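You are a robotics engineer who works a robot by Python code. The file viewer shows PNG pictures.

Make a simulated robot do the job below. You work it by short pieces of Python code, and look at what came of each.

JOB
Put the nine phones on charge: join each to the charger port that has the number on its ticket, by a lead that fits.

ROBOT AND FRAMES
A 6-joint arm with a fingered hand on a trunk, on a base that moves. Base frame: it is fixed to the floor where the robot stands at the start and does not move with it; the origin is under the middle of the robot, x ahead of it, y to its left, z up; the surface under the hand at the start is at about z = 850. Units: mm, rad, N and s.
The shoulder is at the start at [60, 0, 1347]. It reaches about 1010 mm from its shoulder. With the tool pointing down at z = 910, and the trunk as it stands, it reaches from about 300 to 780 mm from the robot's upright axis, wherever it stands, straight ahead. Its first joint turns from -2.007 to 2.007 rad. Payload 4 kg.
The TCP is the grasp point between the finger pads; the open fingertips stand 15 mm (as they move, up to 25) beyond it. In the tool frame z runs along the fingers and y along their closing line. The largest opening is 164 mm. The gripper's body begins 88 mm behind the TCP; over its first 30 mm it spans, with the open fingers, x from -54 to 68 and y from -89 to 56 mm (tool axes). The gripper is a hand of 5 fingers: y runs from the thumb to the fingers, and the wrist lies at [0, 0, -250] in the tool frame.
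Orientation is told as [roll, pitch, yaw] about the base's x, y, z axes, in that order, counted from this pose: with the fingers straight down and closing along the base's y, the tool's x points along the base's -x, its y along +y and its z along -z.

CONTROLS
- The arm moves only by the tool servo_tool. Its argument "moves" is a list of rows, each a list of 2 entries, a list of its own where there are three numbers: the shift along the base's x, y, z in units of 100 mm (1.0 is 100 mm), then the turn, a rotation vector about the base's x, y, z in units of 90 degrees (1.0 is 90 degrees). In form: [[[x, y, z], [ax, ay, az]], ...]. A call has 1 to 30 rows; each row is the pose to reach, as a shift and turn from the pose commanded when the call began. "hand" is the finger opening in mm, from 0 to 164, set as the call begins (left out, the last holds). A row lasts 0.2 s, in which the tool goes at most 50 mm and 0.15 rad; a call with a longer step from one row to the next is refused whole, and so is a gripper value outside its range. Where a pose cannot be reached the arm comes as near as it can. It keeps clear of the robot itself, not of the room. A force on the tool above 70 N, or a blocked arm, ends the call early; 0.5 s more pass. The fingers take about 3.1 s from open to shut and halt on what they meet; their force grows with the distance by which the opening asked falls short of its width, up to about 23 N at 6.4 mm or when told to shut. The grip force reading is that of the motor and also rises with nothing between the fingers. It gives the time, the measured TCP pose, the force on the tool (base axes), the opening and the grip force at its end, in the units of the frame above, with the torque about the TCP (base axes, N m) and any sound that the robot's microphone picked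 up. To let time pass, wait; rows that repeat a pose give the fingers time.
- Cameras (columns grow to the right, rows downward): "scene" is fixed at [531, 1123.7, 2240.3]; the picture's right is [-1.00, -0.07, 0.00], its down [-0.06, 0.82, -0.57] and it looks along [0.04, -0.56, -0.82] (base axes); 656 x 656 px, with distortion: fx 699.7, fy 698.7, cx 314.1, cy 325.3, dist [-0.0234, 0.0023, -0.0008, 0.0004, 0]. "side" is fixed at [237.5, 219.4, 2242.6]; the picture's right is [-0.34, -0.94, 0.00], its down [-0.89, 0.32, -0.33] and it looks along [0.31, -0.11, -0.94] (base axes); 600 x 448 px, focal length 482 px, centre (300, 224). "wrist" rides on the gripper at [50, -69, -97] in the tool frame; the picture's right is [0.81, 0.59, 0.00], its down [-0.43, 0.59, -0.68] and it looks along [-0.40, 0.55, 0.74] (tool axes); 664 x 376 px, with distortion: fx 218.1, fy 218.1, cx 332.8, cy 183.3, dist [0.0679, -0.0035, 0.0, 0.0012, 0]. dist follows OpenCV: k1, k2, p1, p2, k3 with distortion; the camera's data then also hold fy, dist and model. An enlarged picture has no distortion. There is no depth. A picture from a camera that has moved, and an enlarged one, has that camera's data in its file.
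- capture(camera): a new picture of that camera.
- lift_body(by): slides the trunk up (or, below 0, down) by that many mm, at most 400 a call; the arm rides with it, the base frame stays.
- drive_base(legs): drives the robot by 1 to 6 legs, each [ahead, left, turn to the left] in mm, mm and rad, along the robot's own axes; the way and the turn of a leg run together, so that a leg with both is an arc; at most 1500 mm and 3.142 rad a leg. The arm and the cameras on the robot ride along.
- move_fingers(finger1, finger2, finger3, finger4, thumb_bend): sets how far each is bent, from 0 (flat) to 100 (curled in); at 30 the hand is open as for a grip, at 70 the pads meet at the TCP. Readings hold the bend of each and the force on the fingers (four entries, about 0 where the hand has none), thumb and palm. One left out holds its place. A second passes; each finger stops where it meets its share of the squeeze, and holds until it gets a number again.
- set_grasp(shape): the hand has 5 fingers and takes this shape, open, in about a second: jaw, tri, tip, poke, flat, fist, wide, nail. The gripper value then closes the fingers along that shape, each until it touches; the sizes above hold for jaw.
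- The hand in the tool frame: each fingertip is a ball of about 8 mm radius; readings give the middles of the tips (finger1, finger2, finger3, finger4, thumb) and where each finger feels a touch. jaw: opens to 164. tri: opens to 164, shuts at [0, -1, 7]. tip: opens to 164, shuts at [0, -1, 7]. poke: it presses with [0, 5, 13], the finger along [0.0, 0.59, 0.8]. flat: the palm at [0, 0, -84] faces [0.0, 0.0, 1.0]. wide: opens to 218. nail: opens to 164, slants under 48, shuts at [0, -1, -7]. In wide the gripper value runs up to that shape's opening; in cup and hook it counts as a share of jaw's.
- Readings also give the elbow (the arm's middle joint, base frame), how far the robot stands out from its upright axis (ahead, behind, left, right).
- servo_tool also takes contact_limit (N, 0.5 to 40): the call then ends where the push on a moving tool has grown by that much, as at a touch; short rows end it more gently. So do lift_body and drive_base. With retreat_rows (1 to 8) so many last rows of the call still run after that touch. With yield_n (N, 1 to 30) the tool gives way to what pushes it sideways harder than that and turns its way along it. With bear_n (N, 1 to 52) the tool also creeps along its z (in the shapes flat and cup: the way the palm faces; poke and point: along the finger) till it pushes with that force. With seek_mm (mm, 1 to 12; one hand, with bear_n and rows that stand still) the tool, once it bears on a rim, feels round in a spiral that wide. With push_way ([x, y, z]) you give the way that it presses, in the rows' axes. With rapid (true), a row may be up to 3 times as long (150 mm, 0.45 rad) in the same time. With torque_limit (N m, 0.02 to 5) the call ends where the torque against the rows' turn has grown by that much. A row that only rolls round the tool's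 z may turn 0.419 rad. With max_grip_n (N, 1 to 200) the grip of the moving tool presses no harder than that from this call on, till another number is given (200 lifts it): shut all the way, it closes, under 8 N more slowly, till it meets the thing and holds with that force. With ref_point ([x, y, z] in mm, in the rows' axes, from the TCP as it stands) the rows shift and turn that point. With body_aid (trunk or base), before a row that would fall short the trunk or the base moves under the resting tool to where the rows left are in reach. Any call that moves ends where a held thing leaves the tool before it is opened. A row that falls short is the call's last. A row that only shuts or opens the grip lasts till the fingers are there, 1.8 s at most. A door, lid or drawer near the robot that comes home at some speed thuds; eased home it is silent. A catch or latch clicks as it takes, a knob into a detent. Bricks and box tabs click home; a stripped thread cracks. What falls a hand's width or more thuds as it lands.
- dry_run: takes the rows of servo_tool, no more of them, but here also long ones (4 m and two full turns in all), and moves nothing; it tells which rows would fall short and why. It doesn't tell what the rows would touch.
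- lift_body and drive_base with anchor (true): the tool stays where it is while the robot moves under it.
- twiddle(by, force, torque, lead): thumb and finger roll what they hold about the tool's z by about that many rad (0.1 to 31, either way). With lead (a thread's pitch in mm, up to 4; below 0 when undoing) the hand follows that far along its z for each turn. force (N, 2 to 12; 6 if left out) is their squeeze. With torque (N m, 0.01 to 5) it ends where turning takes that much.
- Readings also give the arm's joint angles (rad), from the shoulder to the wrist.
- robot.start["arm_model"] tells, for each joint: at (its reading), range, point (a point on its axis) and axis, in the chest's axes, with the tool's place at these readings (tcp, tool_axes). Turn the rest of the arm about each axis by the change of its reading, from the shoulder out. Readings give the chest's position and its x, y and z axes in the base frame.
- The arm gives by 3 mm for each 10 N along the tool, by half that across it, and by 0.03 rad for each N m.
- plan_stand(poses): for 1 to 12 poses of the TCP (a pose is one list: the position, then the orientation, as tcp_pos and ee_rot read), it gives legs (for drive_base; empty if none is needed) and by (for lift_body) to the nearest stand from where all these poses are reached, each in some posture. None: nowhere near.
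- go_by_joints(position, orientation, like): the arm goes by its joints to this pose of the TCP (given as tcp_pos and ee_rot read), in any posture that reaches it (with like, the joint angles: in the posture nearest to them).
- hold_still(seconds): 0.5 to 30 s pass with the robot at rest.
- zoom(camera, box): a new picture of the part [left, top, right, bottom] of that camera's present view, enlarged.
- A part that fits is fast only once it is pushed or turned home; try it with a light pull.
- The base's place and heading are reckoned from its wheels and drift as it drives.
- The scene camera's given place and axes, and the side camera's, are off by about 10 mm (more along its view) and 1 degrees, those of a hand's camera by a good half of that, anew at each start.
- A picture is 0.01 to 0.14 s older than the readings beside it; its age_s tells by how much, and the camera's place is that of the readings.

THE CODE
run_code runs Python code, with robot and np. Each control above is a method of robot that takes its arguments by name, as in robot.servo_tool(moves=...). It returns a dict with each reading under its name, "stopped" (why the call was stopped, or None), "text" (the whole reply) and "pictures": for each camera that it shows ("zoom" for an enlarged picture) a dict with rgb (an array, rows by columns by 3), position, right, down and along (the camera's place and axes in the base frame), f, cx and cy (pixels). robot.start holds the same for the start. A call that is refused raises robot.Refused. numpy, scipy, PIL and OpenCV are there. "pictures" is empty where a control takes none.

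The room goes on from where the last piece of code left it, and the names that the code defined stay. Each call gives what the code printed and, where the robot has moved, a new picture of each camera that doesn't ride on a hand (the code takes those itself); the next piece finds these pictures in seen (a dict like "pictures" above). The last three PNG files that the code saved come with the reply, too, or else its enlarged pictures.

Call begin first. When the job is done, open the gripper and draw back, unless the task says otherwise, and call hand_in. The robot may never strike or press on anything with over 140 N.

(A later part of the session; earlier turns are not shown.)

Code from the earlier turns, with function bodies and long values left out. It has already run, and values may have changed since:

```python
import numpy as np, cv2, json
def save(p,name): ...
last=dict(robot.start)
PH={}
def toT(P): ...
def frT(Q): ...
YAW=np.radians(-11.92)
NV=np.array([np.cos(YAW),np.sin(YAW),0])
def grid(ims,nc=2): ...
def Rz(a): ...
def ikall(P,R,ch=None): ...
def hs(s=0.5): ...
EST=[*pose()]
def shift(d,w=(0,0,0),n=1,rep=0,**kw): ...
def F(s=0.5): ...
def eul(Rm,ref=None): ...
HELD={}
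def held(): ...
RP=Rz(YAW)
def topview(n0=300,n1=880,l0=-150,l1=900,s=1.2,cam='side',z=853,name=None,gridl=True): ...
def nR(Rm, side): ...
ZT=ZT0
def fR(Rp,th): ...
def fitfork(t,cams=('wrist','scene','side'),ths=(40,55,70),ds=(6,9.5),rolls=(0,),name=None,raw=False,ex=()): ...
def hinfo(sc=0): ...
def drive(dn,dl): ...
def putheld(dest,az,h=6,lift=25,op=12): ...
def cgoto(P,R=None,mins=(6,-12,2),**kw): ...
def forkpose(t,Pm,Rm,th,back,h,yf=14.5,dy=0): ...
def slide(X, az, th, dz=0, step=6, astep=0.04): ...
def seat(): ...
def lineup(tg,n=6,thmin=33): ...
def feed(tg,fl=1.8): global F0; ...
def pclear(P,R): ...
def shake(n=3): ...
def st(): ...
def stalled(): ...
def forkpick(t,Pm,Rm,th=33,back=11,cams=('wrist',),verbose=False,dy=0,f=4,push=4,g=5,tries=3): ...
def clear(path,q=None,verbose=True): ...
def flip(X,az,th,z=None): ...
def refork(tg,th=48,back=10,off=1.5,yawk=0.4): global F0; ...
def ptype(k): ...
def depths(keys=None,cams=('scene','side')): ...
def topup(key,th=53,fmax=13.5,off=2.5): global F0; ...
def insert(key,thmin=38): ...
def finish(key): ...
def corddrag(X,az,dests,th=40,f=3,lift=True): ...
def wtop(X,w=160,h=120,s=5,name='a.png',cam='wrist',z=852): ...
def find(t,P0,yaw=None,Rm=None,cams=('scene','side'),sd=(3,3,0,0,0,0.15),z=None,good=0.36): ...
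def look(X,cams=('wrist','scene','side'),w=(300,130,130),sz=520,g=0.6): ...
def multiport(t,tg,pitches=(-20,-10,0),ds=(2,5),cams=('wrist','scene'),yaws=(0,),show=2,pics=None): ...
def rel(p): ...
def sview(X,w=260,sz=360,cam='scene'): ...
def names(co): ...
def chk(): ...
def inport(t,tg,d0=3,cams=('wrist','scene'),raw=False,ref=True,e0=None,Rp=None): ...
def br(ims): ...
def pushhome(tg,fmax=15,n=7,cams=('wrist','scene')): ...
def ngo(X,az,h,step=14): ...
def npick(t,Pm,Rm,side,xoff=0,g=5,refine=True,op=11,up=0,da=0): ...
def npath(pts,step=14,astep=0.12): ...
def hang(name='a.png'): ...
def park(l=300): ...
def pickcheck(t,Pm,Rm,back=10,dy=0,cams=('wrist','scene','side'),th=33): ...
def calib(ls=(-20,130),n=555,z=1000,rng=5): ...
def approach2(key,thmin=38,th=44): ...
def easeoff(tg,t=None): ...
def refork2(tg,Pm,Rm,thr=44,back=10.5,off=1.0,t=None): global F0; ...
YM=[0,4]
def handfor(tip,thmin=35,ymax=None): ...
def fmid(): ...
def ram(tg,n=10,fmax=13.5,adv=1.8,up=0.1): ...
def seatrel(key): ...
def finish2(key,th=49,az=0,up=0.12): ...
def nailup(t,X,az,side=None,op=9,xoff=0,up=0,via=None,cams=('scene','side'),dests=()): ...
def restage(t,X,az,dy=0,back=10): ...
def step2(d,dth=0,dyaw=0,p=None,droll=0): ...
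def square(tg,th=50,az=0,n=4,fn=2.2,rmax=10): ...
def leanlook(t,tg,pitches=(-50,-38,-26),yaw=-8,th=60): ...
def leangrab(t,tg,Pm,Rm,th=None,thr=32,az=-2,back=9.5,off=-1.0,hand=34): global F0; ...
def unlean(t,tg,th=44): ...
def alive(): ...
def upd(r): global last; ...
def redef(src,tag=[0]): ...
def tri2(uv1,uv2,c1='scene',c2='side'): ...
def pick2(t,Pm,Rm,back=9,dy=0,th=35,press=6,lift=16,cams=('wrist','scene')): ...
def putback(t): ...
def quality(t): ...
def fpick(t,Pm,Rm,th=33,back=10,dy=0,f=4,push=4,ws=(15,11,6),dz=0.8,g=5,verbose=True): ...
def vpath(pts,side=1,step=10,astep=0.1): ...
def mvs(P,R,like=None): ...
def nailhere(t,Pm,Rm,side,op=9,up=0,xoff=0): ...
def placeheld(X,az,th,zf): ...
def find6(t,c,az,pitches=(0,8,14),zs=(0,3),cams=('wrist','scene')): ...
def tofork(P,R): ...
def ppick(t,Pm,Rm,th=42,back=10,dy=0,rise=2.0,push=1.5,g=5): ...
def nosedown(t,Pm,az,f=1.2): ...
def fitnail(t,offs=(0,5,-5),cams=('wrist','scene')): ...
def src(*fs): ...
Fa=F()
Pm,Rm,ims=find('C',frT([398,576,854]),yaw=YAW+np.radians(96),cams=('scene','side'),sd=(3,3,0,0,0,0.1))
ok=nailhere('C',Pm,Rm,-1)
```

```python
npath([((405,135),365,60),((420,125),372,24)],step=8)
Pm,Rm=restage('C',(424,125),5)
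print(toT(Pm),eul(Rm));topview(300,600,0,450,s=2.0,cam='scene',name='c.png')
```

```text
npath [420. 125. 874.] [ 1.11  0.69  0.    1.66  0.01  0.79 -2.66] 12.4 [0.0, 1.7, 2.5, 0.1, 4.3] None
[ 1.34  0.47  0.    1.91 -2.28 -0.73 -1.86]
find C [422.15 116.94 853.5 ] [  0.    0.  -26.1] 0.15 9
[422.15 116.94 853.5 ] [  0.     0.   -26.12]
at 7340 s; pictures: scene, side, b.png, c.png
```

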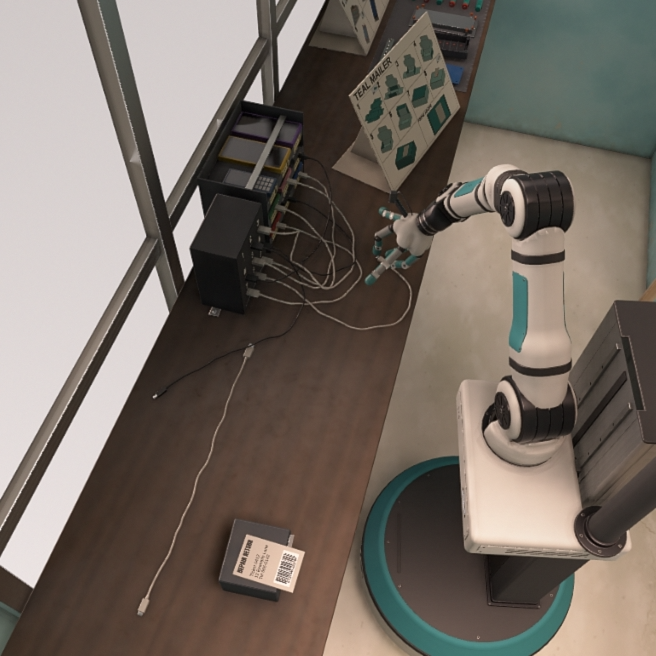

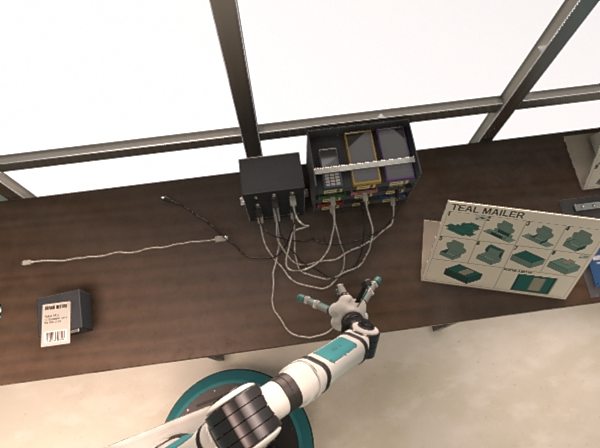

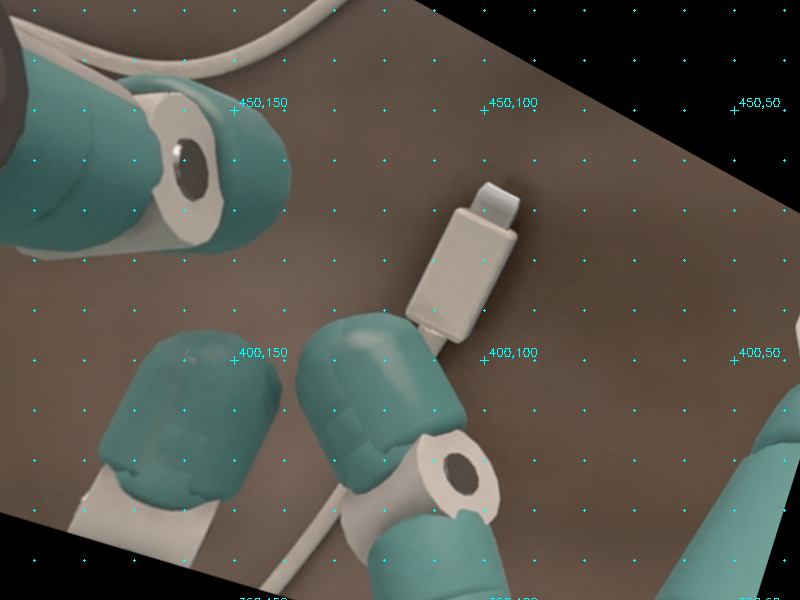

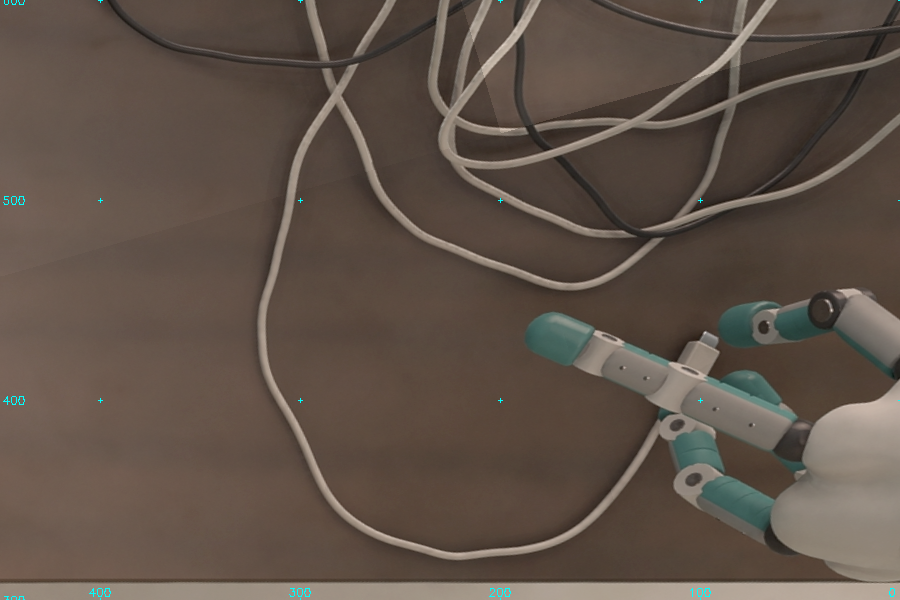

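```python
Pm,Rm,ims=find('C',frT([417,104,854]),yaw=YAW+np.radians(-26),cams=('wrist',),sd=(3,3,0,0,0,0.1))
P,R=forkpose('C',Pm,Rm,35,9,45);print([q.round(2) for q in ikall(P,R)]);cgoto(P,R,step=12,astep=0.06)
ok,ims=fpick('C',Pm,Rm,th=35,back=9,f=4,push=3,verbose=False);print(ok)
save(grid(br(ims)),'a.png')
```

```text
find C [417.1  104.32 853.5 ] [  0.    0.  -26.5] 0.63 2
[array([ 1.28,  0.46,  0.  ,  2.09, -1.75, -0.33, -1.88]), array([1.28, 0.46, 0.  , 2.09, 1.4 , 0.33, 1.26])]
find C [417.54 104.68 853.5 ] [  0.   0. -26.] 0.63 2
    [22.0, 70.0, 70.0, 18.0, 68.0] [[6.5, 6.4, 5.1], [-6.5, 6.5, 5.1]] [0.1, -8.1, 3.5] [1.4, 1.3] 5.0 9.7
[0.39, 0.32]
held [ 0.7 -8.6 19.1] rear [ 1.2  1.4 12.6] theta 33.0 rel rpy [21.3  0.   2.3] world [ 21.   -2.1 -23.9] 0.38
   fingers behind face 8.2, above axis 2.8, side -2.7 [1.4, 1.3]
False
at 7364 s; pictures: scene, side, a.png
```

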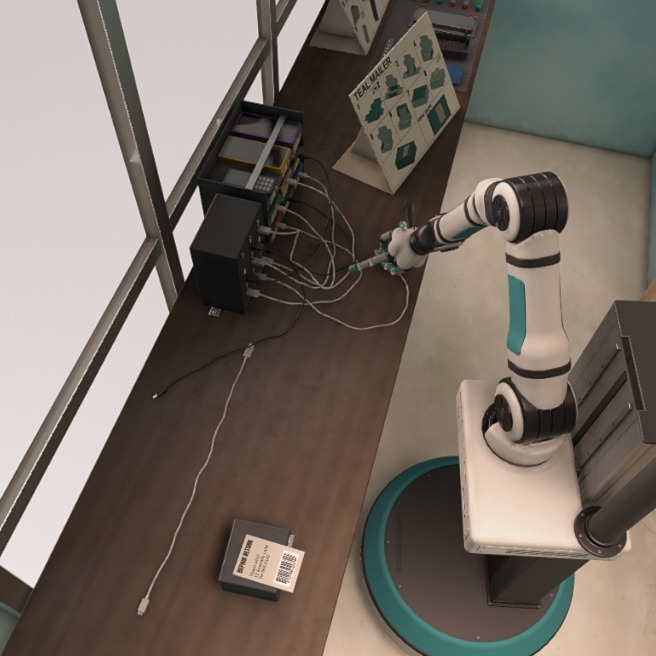

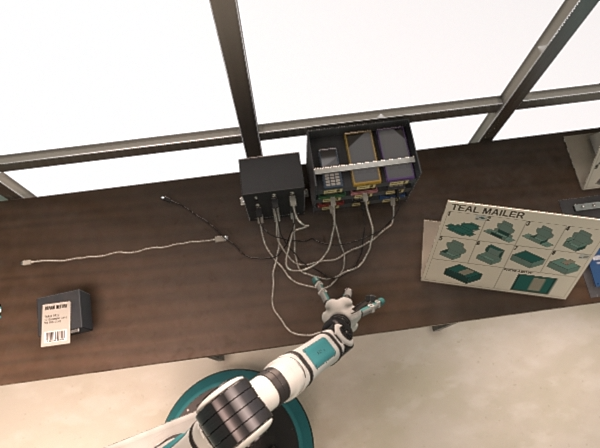

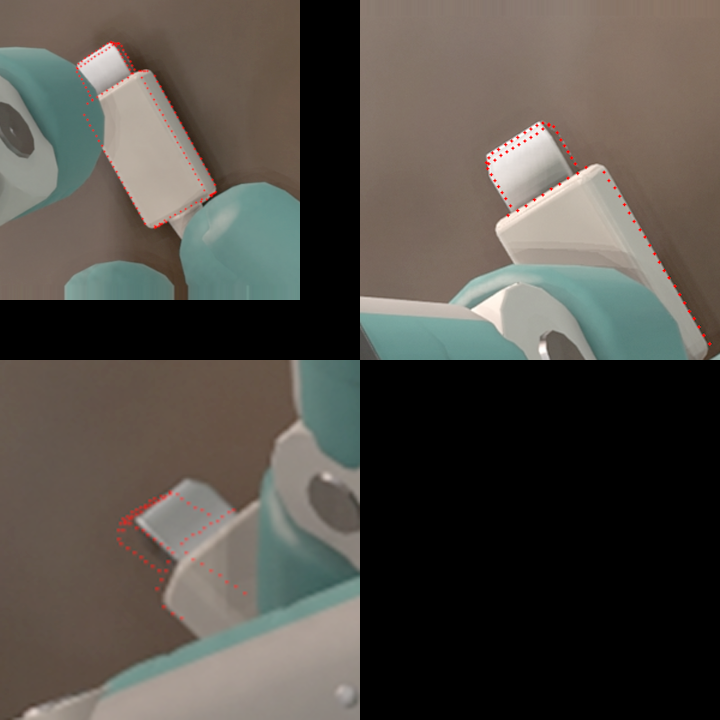

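```python
ims=fitfork('C',cams=('wrist',),ths=(28,36),ds=(8.5,),rolls=(0,12));seat()
placeheld((440,150),-10,34,24);placeheld((464,165),-3,34,21);st()
ims=fitfork('C',cams=('wrist',),ths=(28,36),ds=(8.5,),rolls=(0,12));seat();print(toT(held()[0]))
a=wtop((458,165),w=100,h=80,s=6,name=None);b=wtop((458,165),w=100,h=80,s=6,name=None,cam='scene');save(np.hstack([a,b]),'a.png');save(grid(br(ims)),'b.png')
```

```text
[0.57, 0.56, 0.55, 0.54]
held [ 0.7 -8.5 19.5] rear [ 0.7  2.2 14.1] theta 26.7 rel rpy [17.2  0.   0.1] world [ 17.   -8.3 -26.1] 0.51
   fingers behind face 7.8, above axis 5.7, side -2.5 [1.4, 1.3]
    [22.0, 70.0, 70.0, 18.0, 68.0] [[6.5, 6.4, 5.1], [-6.5, 6.5, 5.1]] [0.1, -8.1, 3.5] [1.5, 1.6] 5.2 9.7
[0.61, 0.58, 0.56, 0.53]
held [ 0.6 -9.  18.3] rear [ 0.8  1.4 12.3] theta 30.1 rel rpy [27.9  0.   1.1] world [27.8 -3.8 -1.9] 0.61
   fingers behind face 8.0, above axis 2.8, side -2.6 [1.5, 1.6]
[463.81 165.16 868.63]
at 7370 s; pictures: scene, side, a.png, b.png
```

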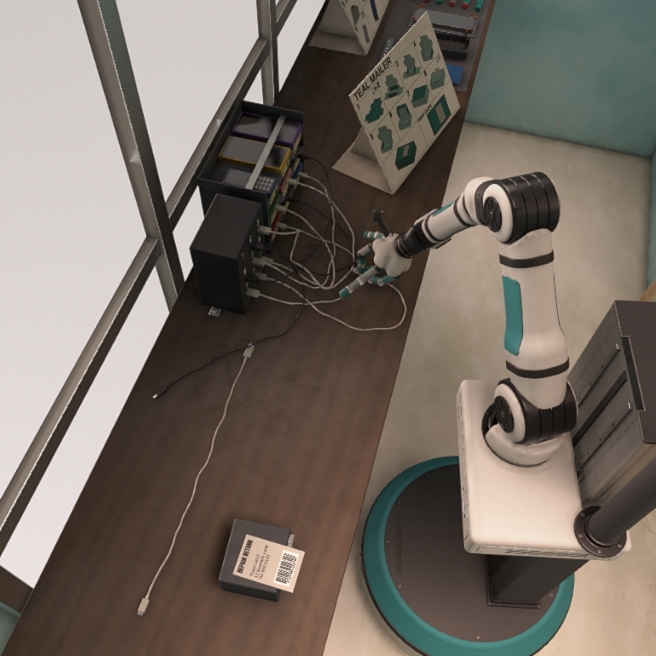

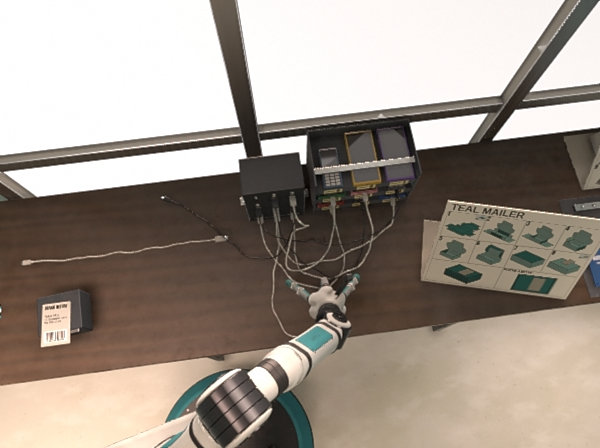

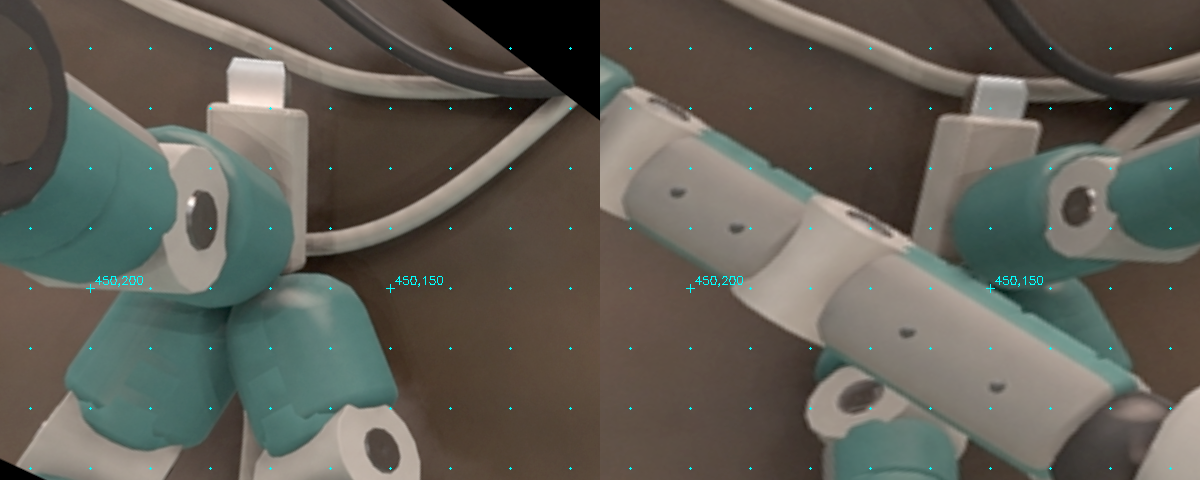

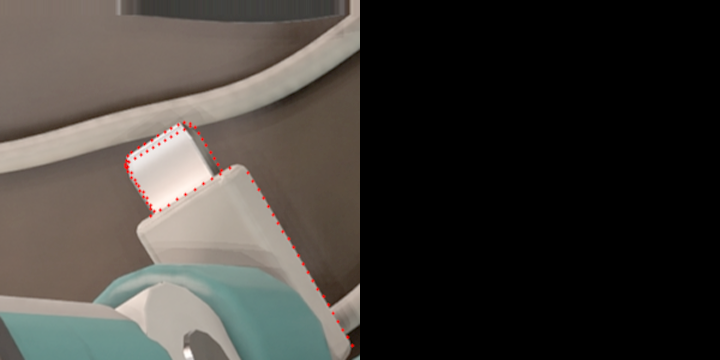

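```python
Pq,Rq=held();shift(frT([1.0,0,-7.0]),n=3,rep=1,g=0.1);shift([0,0,1.0],rep=2,hand=19);shift([0,0,18],n=3,rep=1);hs();HELD.clear()
c=Pq.copy();c[2]=ZT+5
P6,R6,ims=find6('C',c,-5,pitches=(-8,0,10),zs=(0,2),cams=('wrist',));save(grid(br(ims)),'a.png')
a=wtop((458,165),w=100,h=80,s=6,name=None);b=wtop((458,165),w=100,h=80,s=6,name=None,cam='scene');save(np.hstack([a,b]),'b.png')
```

```text
find6 [463.5 166.2 856.5] [-0.1 -7.  -1.7] 0.56 [0.57, 0.55, 0.54, 0.54, 0.54, 0.52] neck end z 4.1
at 7373 s; pictures: scene, side, a.png, b.png
```

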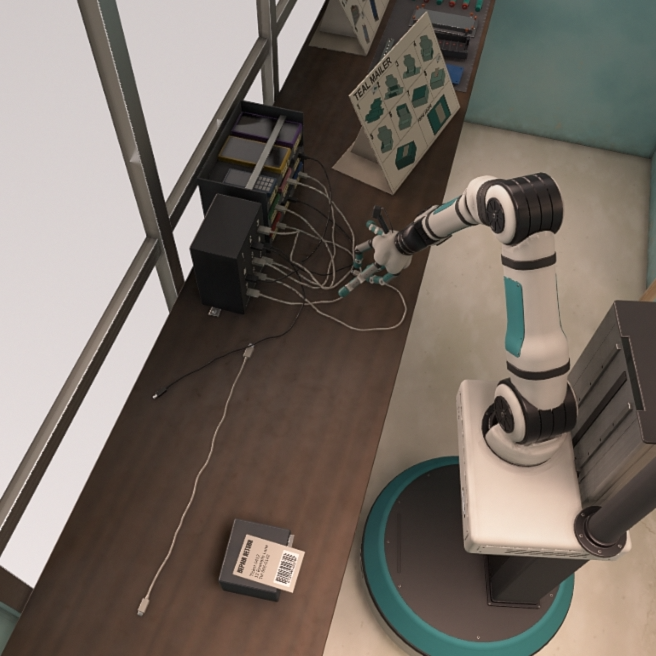

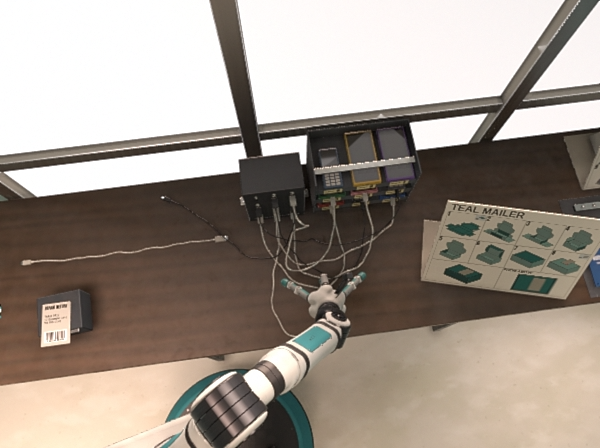

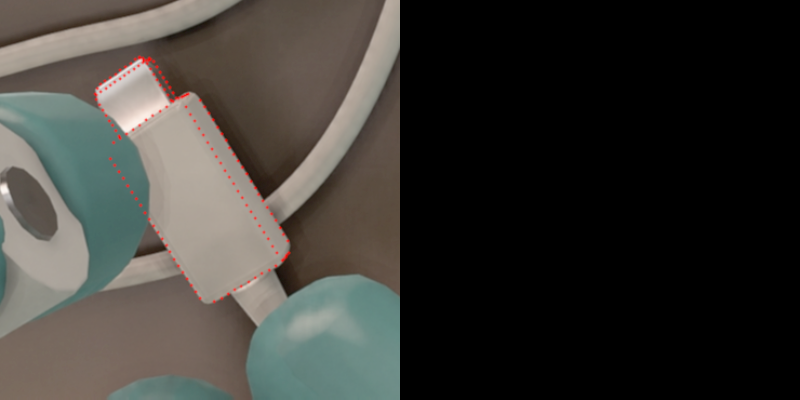

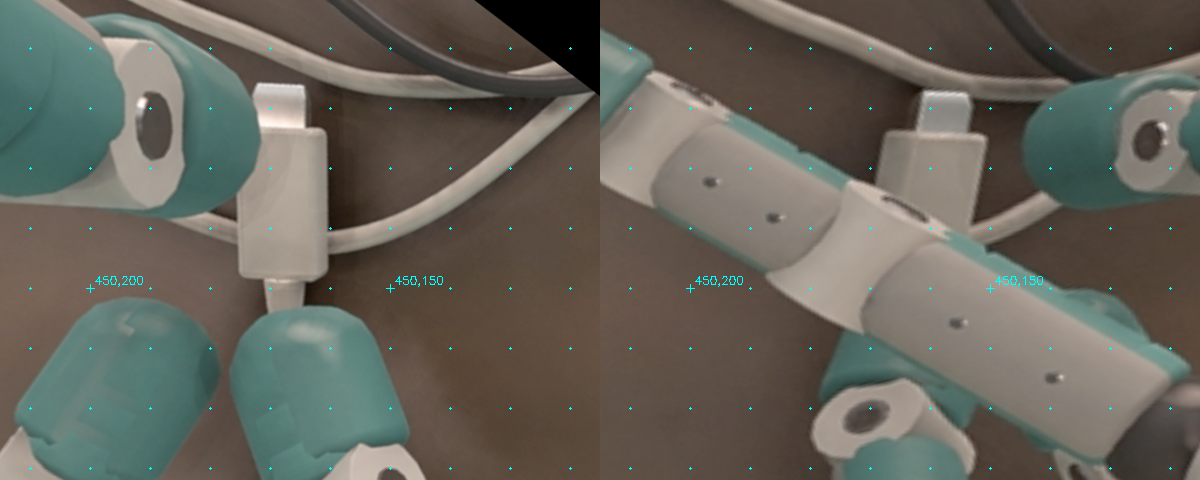

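```python
cgoto(frT([470,150,1060]),fR(RP,48),step=20);calib(ls=(200,90,-10),n=565,z=1075)
P,R=forkpose('C',P6,RP,35,9,45);cgoto(frT([470,150,1060]),R,step=22);cgoto(P-NV*15,R,step=18);hs()
P7,R7,ims=find6('C',P6,-2,pitches=(-8,0),zs=(0,2),cams=('wrist','scene'));save(grid(br(ims)),'a.png')
```

```text
[]
[('p', 6)]
[('p', 8), ('p', 6), ('c', 1)]
4 odo [ 0.26 -0.17 -0.01] -1.6 mrad rms 0.29
goto err 6.2 0.002 time: 7386.3
tcp_pos: [462.4, 76.7, 907.2]
ee_rot: [-0.612, -0.002, 1.38]
wrist_force: [0.2, -0.2, -0.3]
ft_torque: [-0.05, 0.03, 0.0]
grip_width: 20.0
finger_force: 0.1
shape: tri
bend: [0.0, 66.0, 6
find6 [464.5 164.9 857.3] [-1.2 -9.6 -2.6] 0.49 [0.5, 0.5, 0.5, 0.49] neck end z 4.0
at 7387 s; pictures: scene, side, a.png
```

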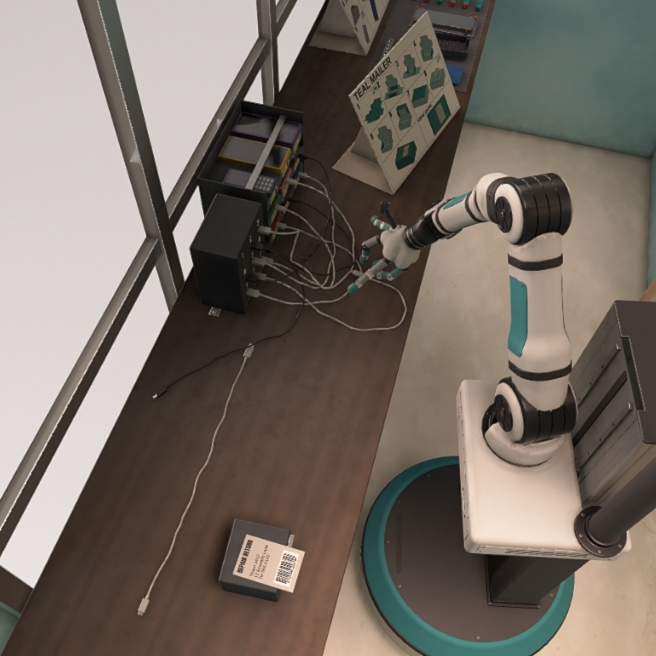

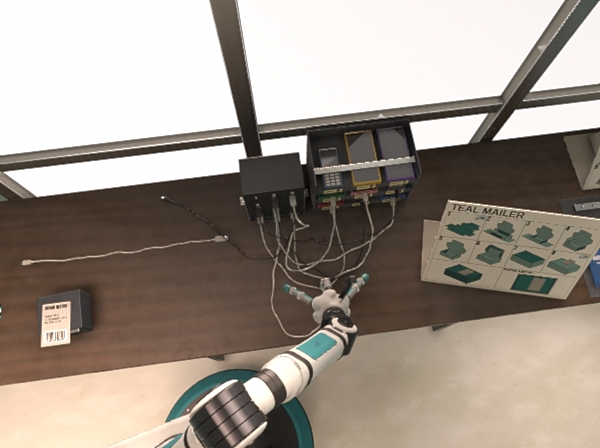

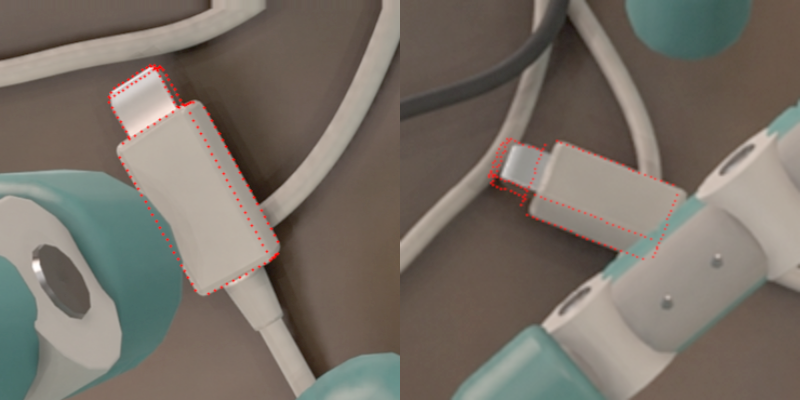

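```python
Rpp=RP@Rz(np.radians(-2.5))
ok,ims=fpickz('C',P7,Rpp,ZT+7.0,th=37,back=9,f=4,push=5);print(ok)
save(grid(br(ims)),'a.png')
```

```text
find C [464.27 164.75 857.  ] [0.  0.  0.2] 0.52 2
b [68.0, 68.0, 66.0] f [1.3, 1.4, 0.0] tips [[-14.2, -8.1, 4.1], [-13.7, 10.1, 4.4], [2.3, 0.8, 18.7]] touch [[-12.7, -1.4, 3.1], [-13.2, 4.0, 2.9], None] F [ 0.2 -0.4 -0. ]
      w 17.1 5.1
b [69.0, 69.0, 67.0] f [1.5, 1.8, 0.0] tips [[-13.2, -8.1, 4.8], [-13.3, 9.5, 5.2], [1.3, 1.4, 17.6]] touch [[-11.3, -1.9, 4.2], [-10.9, 5.2, 2.7], None] F [ 0.1 -0.1 -0.1]
      w 13.4 4.5
b [69.0, 69.0, 68.0] f [2.2, 2.0, 0.1] tips [[-10.9, -6.8, 4.5], [-12.2, 9.4, 5.9], [-0.9, 0.6, 15.0]] touch [[-9.8, -0.9, 2.9], [-10.0, 4.2, 3.9], None] F [ 0.1  0.1 -0. ]
      w 8.4 4.8
    [24.0, 69.0, 69.0, 18.0, 68.0] [[7.8, 7.2, 6.5], [-8.4, 7.4, 4.6]] [0.4, -7.1, 4.1] [2.2, 2.1] 5.3 8.4
[0.47, 0.47]
held [-1.8 -6.  20.2] rear [-1.6  4.1 13.8] theta 32.3 rel rpy [-4.5 -0.   1.1] world [-4.6 -4.7  1.3] 0.47
   fingers behind face 7.1, above axis 5.2, side 1.6 [2.2, 2.1]
False
at 7407 s; pictures: scene, side, a.png
```

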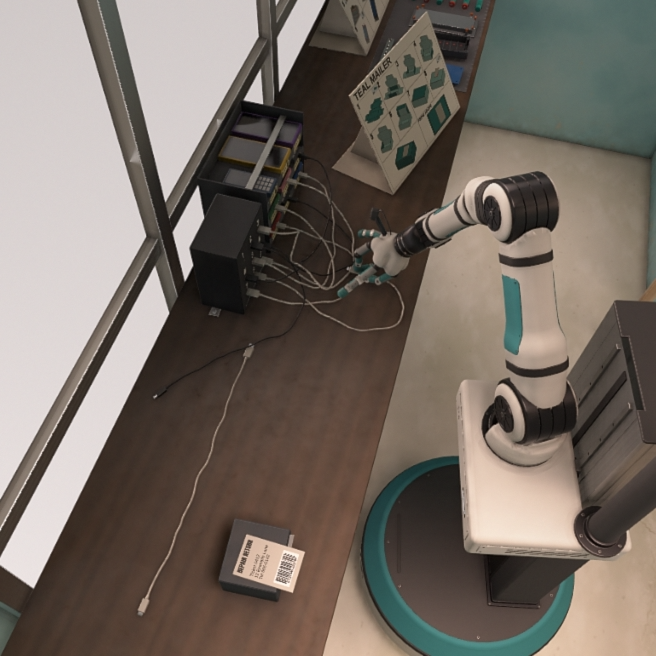

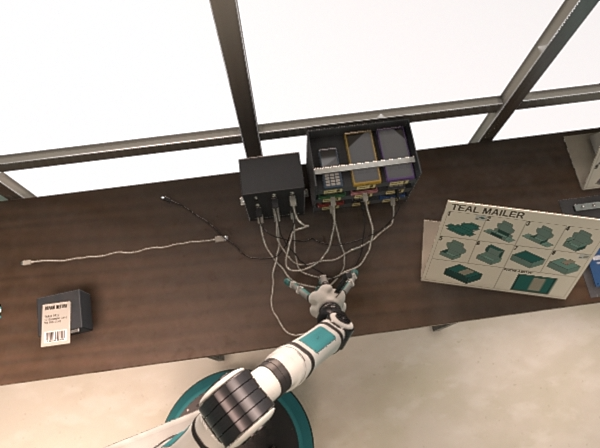

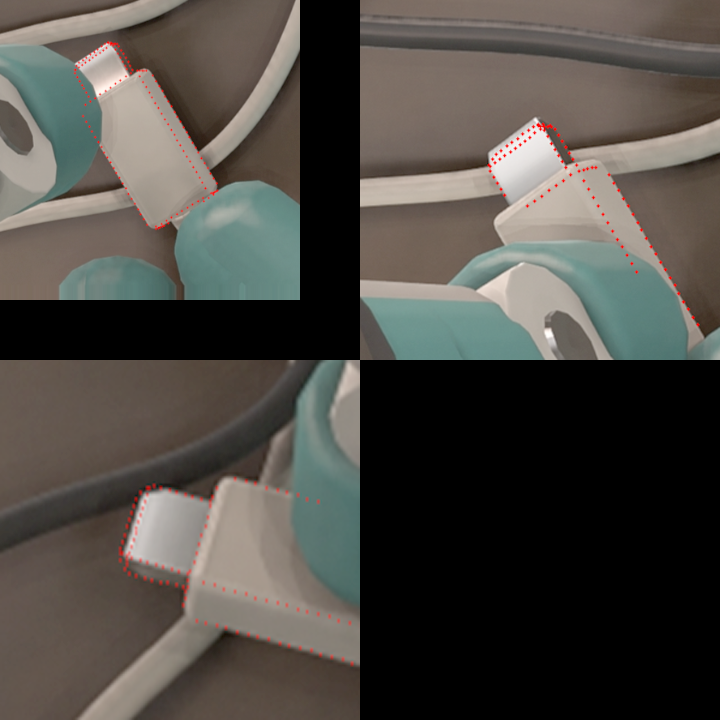

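```python
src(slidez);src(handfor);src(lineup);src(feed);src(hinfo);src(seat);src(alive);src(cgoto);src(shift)
print(YM, PH[8] if 8 in PH else PH.keys())
st()
ims=fitfork('C',rolls=(0,12))
print(type(ims))
save(grid(br(ims)),'a.png')
topview(300,880,-150,700,1.3,name='b.png')
hang('c.png')
```

```text
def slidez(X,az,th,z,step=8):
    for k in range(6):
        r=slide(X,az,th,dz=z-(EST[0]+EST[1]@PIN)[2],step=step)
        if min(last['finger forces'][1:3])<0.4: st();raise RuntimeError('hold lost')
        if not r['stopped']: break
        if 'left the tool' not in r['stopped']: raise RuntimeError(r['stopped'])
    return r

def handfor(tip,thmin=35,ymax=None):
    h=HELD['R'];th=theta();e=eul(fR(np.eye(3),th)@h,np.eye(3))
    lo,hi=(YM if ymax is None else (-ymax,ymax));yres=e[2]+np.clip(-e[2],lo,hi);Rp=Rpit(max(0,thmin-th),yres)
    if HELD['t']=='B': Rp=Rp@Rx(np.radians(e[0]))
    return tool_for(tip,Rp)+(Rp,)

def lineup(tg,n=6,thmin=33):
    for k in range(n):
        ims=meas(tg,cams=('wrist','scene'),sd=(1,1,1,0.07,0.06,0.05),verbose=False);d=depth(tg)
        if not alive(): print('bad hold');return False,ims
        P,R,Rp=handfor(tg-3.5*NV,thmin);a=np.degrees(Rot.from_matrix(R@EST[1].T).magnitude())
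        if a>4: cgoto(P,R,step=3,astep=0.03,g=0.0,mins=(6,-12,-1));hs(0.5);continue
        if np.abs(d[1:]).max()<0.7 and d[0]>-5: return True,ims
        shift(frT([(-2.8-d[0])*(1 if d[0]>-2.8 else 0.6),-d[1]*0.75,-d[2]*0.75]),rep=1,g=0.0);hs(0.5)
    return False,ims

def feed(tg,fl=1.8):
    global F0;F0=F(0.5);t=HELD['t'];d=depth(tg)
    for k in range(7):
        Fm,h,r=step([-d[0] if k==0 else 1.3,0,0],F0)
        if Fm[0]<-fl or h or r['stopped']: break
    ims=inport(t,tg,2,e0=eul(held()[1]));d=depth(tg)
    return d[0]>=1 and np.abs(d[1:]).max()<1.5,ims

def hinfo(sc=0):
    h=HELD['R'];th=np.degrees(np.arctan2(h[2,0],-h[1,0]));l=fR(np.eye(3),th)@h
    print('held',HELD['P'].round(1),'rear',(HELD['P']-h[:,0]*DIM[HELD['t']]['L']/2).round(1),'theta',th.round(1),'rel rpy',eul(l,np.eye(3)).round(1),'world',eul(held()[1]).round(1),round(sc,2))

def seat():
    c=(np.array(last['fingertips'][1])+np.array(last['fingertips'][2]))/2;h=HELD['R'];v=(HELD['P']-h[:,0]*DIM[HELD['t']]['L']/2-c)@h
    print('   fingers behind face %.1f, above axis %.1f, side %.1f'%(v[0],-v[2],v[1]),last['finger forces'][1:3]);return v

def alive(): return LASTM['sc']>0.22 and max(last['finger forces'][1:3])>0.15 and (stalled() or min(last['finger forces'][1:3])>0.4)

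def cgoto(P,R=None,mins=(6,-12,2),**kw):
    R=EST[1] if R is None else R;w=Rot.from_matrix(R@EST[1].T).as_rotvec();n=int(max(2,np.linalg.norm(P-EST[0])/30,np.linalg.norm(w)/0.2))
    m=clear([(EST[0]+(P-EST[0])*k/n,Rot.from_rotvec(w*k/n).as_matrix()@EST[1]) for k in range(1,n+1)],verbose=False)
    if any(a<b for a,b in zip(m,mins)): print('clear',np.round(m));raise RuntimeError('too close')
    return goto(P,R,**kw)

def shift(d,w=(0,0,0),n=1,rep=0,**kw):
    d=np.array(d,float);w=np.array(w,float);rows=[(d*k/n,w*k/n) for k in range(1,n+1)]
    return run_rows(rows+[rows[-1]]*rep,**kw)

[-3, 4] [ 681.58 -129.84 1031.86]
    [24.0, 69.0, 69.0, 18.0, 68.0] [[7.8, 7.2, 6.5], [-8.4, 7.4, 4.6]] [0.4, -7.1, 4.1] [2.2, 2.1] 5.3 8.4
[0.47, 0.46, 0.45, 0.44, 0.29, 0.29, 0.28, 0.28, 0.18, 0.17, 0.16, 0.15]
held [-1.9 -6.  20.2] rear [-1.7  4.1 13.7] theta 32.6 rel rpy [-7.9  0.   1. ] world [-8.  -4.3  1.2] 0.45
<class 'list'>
at 7407 s; pictures: a.png, b.png, c.png
```

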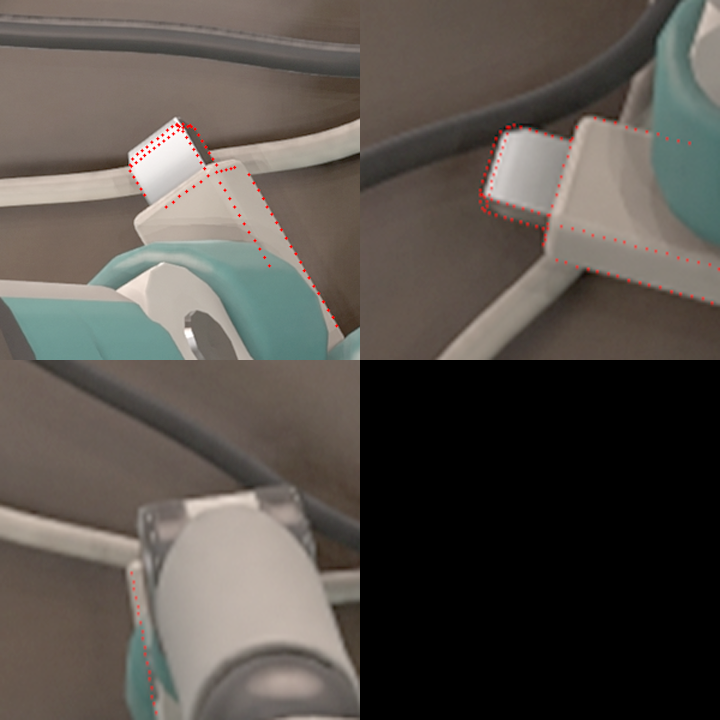

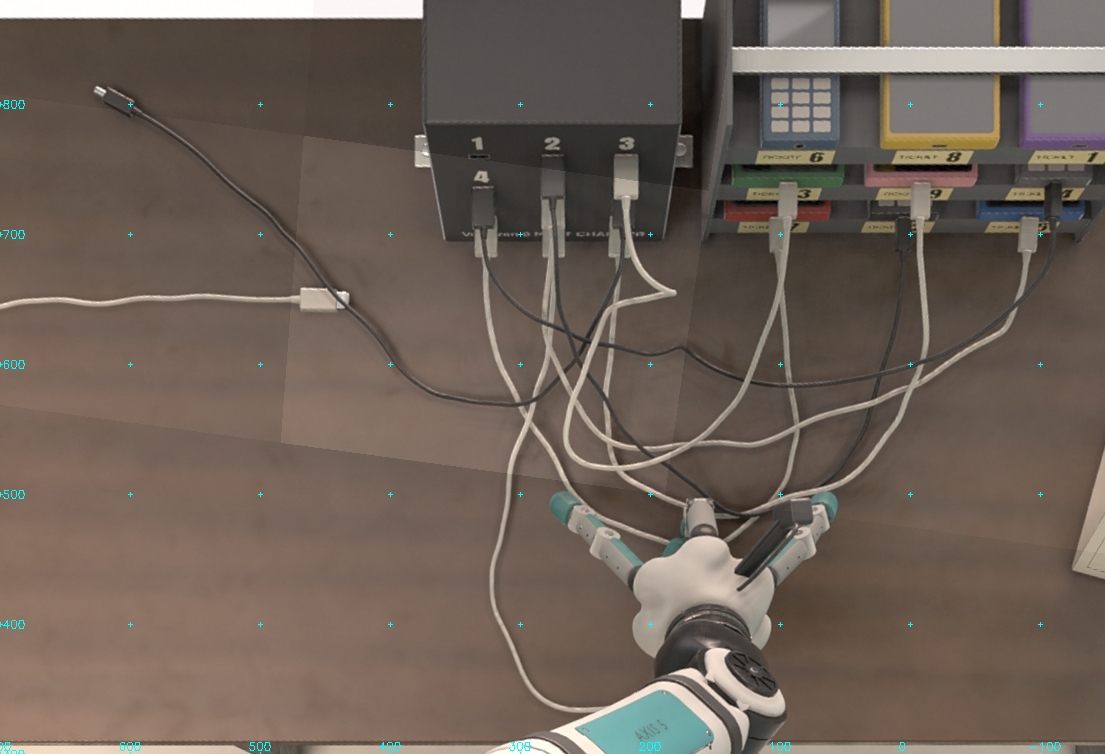

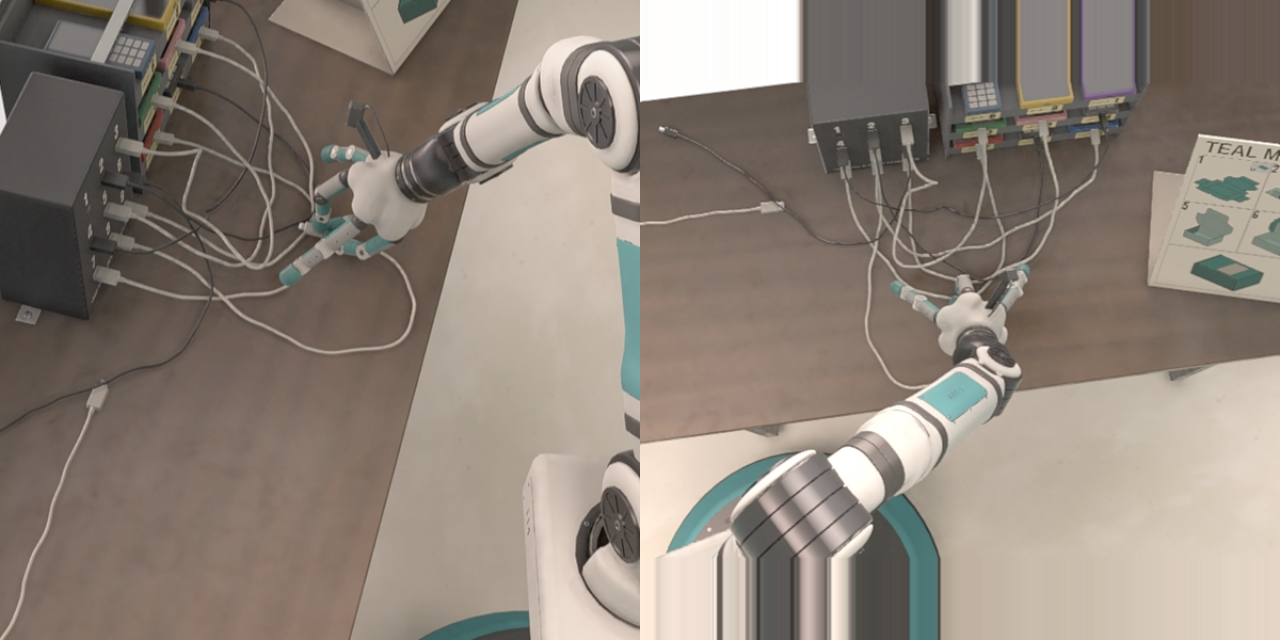

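```python
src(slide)
F0=F(0.5)
slidez((470,160),0,37,940);st();print(toT(F(0.5)-F0).round(2))
slidez((480,110),0,37,1030);st();print(toT(F(0.5)-F0).round(2))
ims=fitfork('C',ths=(33,45),ds=(6,9.5),rolls=(-8,10));seat()
save(grid(br(ims)),'a.png');hang('c.png')
```

```text
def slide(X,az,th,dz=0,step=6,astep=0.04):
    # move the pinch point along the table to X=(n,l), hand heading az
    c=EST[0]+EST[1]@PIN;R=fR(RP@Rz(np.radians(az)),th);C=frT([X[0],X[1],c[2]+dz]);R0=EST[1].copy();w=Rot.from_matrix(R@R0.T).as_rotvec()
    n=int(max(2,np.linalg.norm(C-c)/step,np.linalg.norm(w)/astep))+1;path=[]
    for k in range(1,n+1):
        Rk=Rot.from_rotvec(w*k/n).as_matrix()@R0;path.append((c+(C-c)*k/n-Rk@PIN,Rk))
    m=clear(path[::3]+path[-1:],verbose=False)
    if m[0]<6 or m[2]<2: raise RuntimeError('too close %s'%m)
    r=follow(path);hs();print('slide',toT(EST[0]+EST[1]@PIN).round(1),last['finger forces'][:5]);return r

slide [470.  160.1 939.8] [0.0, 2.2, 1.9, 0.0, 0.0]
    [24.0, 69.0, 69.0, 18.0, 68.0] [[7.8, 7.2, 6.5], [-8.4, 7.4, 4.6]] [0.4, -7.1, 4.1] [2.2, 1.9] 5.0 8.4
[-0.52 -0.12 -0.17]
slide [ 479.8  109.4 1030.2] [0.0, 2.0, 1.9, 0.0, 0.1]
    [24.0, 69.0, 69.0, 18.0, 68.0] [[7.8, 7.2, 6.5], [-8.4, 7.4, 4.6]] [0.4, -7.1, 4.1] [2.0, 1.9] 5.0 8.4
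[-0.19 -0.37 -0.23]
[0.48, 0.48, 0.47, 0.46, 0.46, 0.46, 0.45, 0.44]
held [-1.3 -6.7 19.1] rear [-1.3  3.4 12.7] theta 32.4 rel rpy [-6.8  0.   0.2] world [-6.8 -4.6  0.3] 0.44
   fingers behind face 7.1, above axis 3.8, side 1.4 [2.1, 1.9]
at 7415 s; pictures: scene, side, a.png, c.png
```

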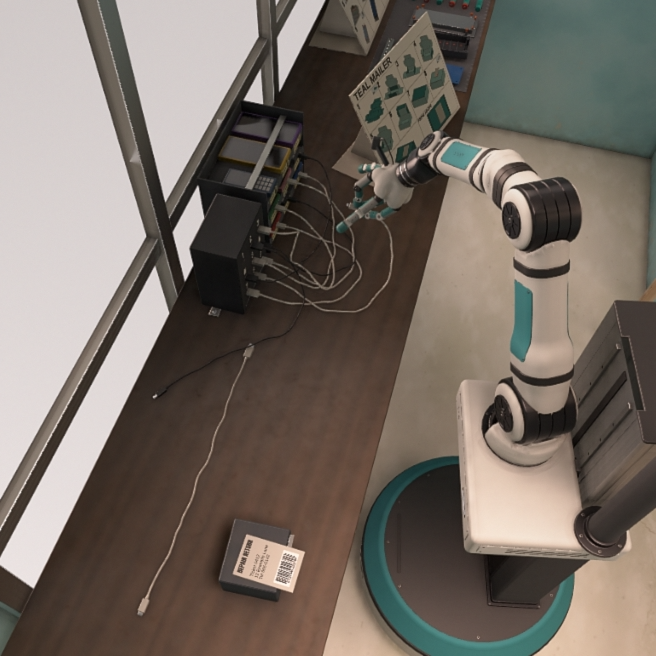

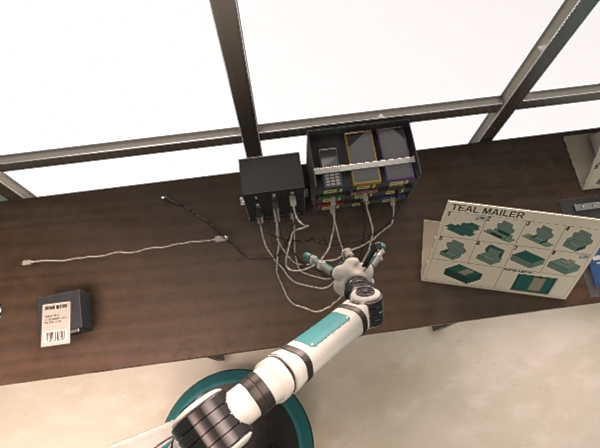

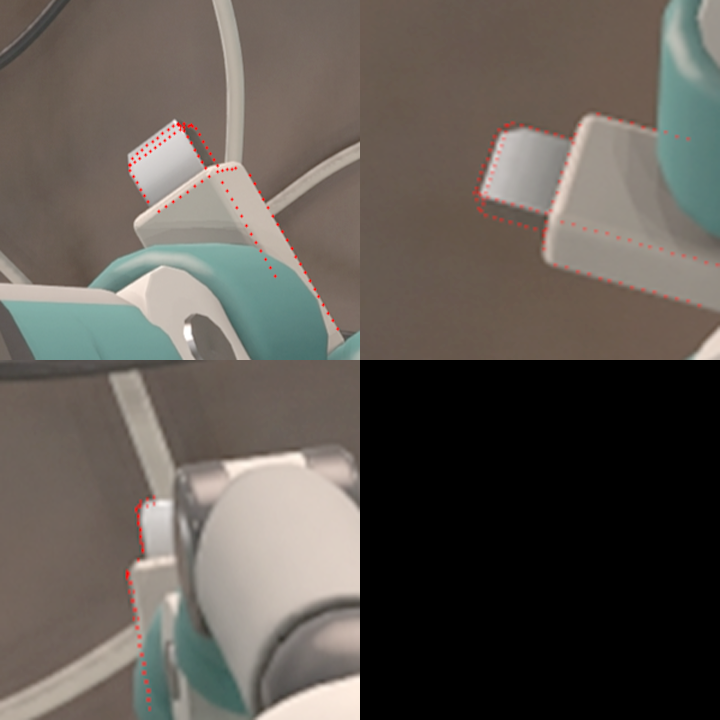

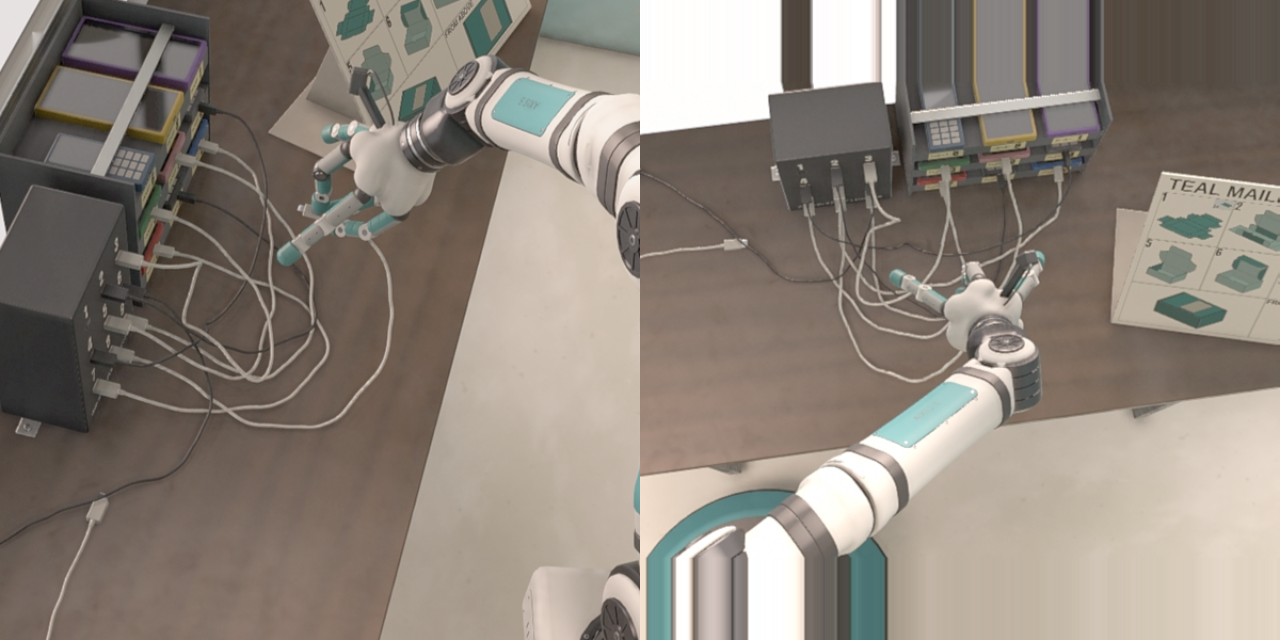

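```python
slidez((530,50),0,39,1045);st();print(toT(F(0.5)-F0).round(2))
slidez((580,20),0,42,1042);st();print(toT(F(0.5)-F0).round(2))
ims=fitfork('C',ths=(33,45),ds=(6,9.5),rolls=(-8,10));seat()
save(grid(br(ims)),'a.png');hang('c.png')
```

```text
slide [ 530.6   50.5 1044.9] [0.1, 2.1, 1.9, 0.0, 0.1]
    [24.0, 69.0, 69.0, 18.0, 68.0] [[7.8, 7.2, 6.5], [-8.4, 7.4, 4.6]] [0.4, -7.1, 4.1] [2.1, 1.9] 5.0 8.4
[-0.01  0.08  0.24]
slide [ 580.    20.  1041.9] [0.1, 2.1, 1.9, 0.0, 0.1]
    [24.0, 69.0, 69.0, 17.0, 68.0] [[7.8, 7.2, 6.5], [-8.4, 7.4, 4.6]] [0.4, -7.1, 4.1] [2.1, 1.9] 5.2 8.4
[0.22 0.08 0.13]
[0.45, 0.45, 0.44, 0.43, 0.43, 0.43, 0.42, 0.36]
held [-1.4 -6.5 19.4] rear [-1.1  3.6 12.9] theta 32.6 rel rpy [-5.7  0.   1.4] world [-6.  -9.5  1.3] 0.41
   fingers behind face 7.1, above axis 4.1, side 1.1 [2.2, 1.9]
at 7422 s; pictures: scene, side, a.png, c.png
```

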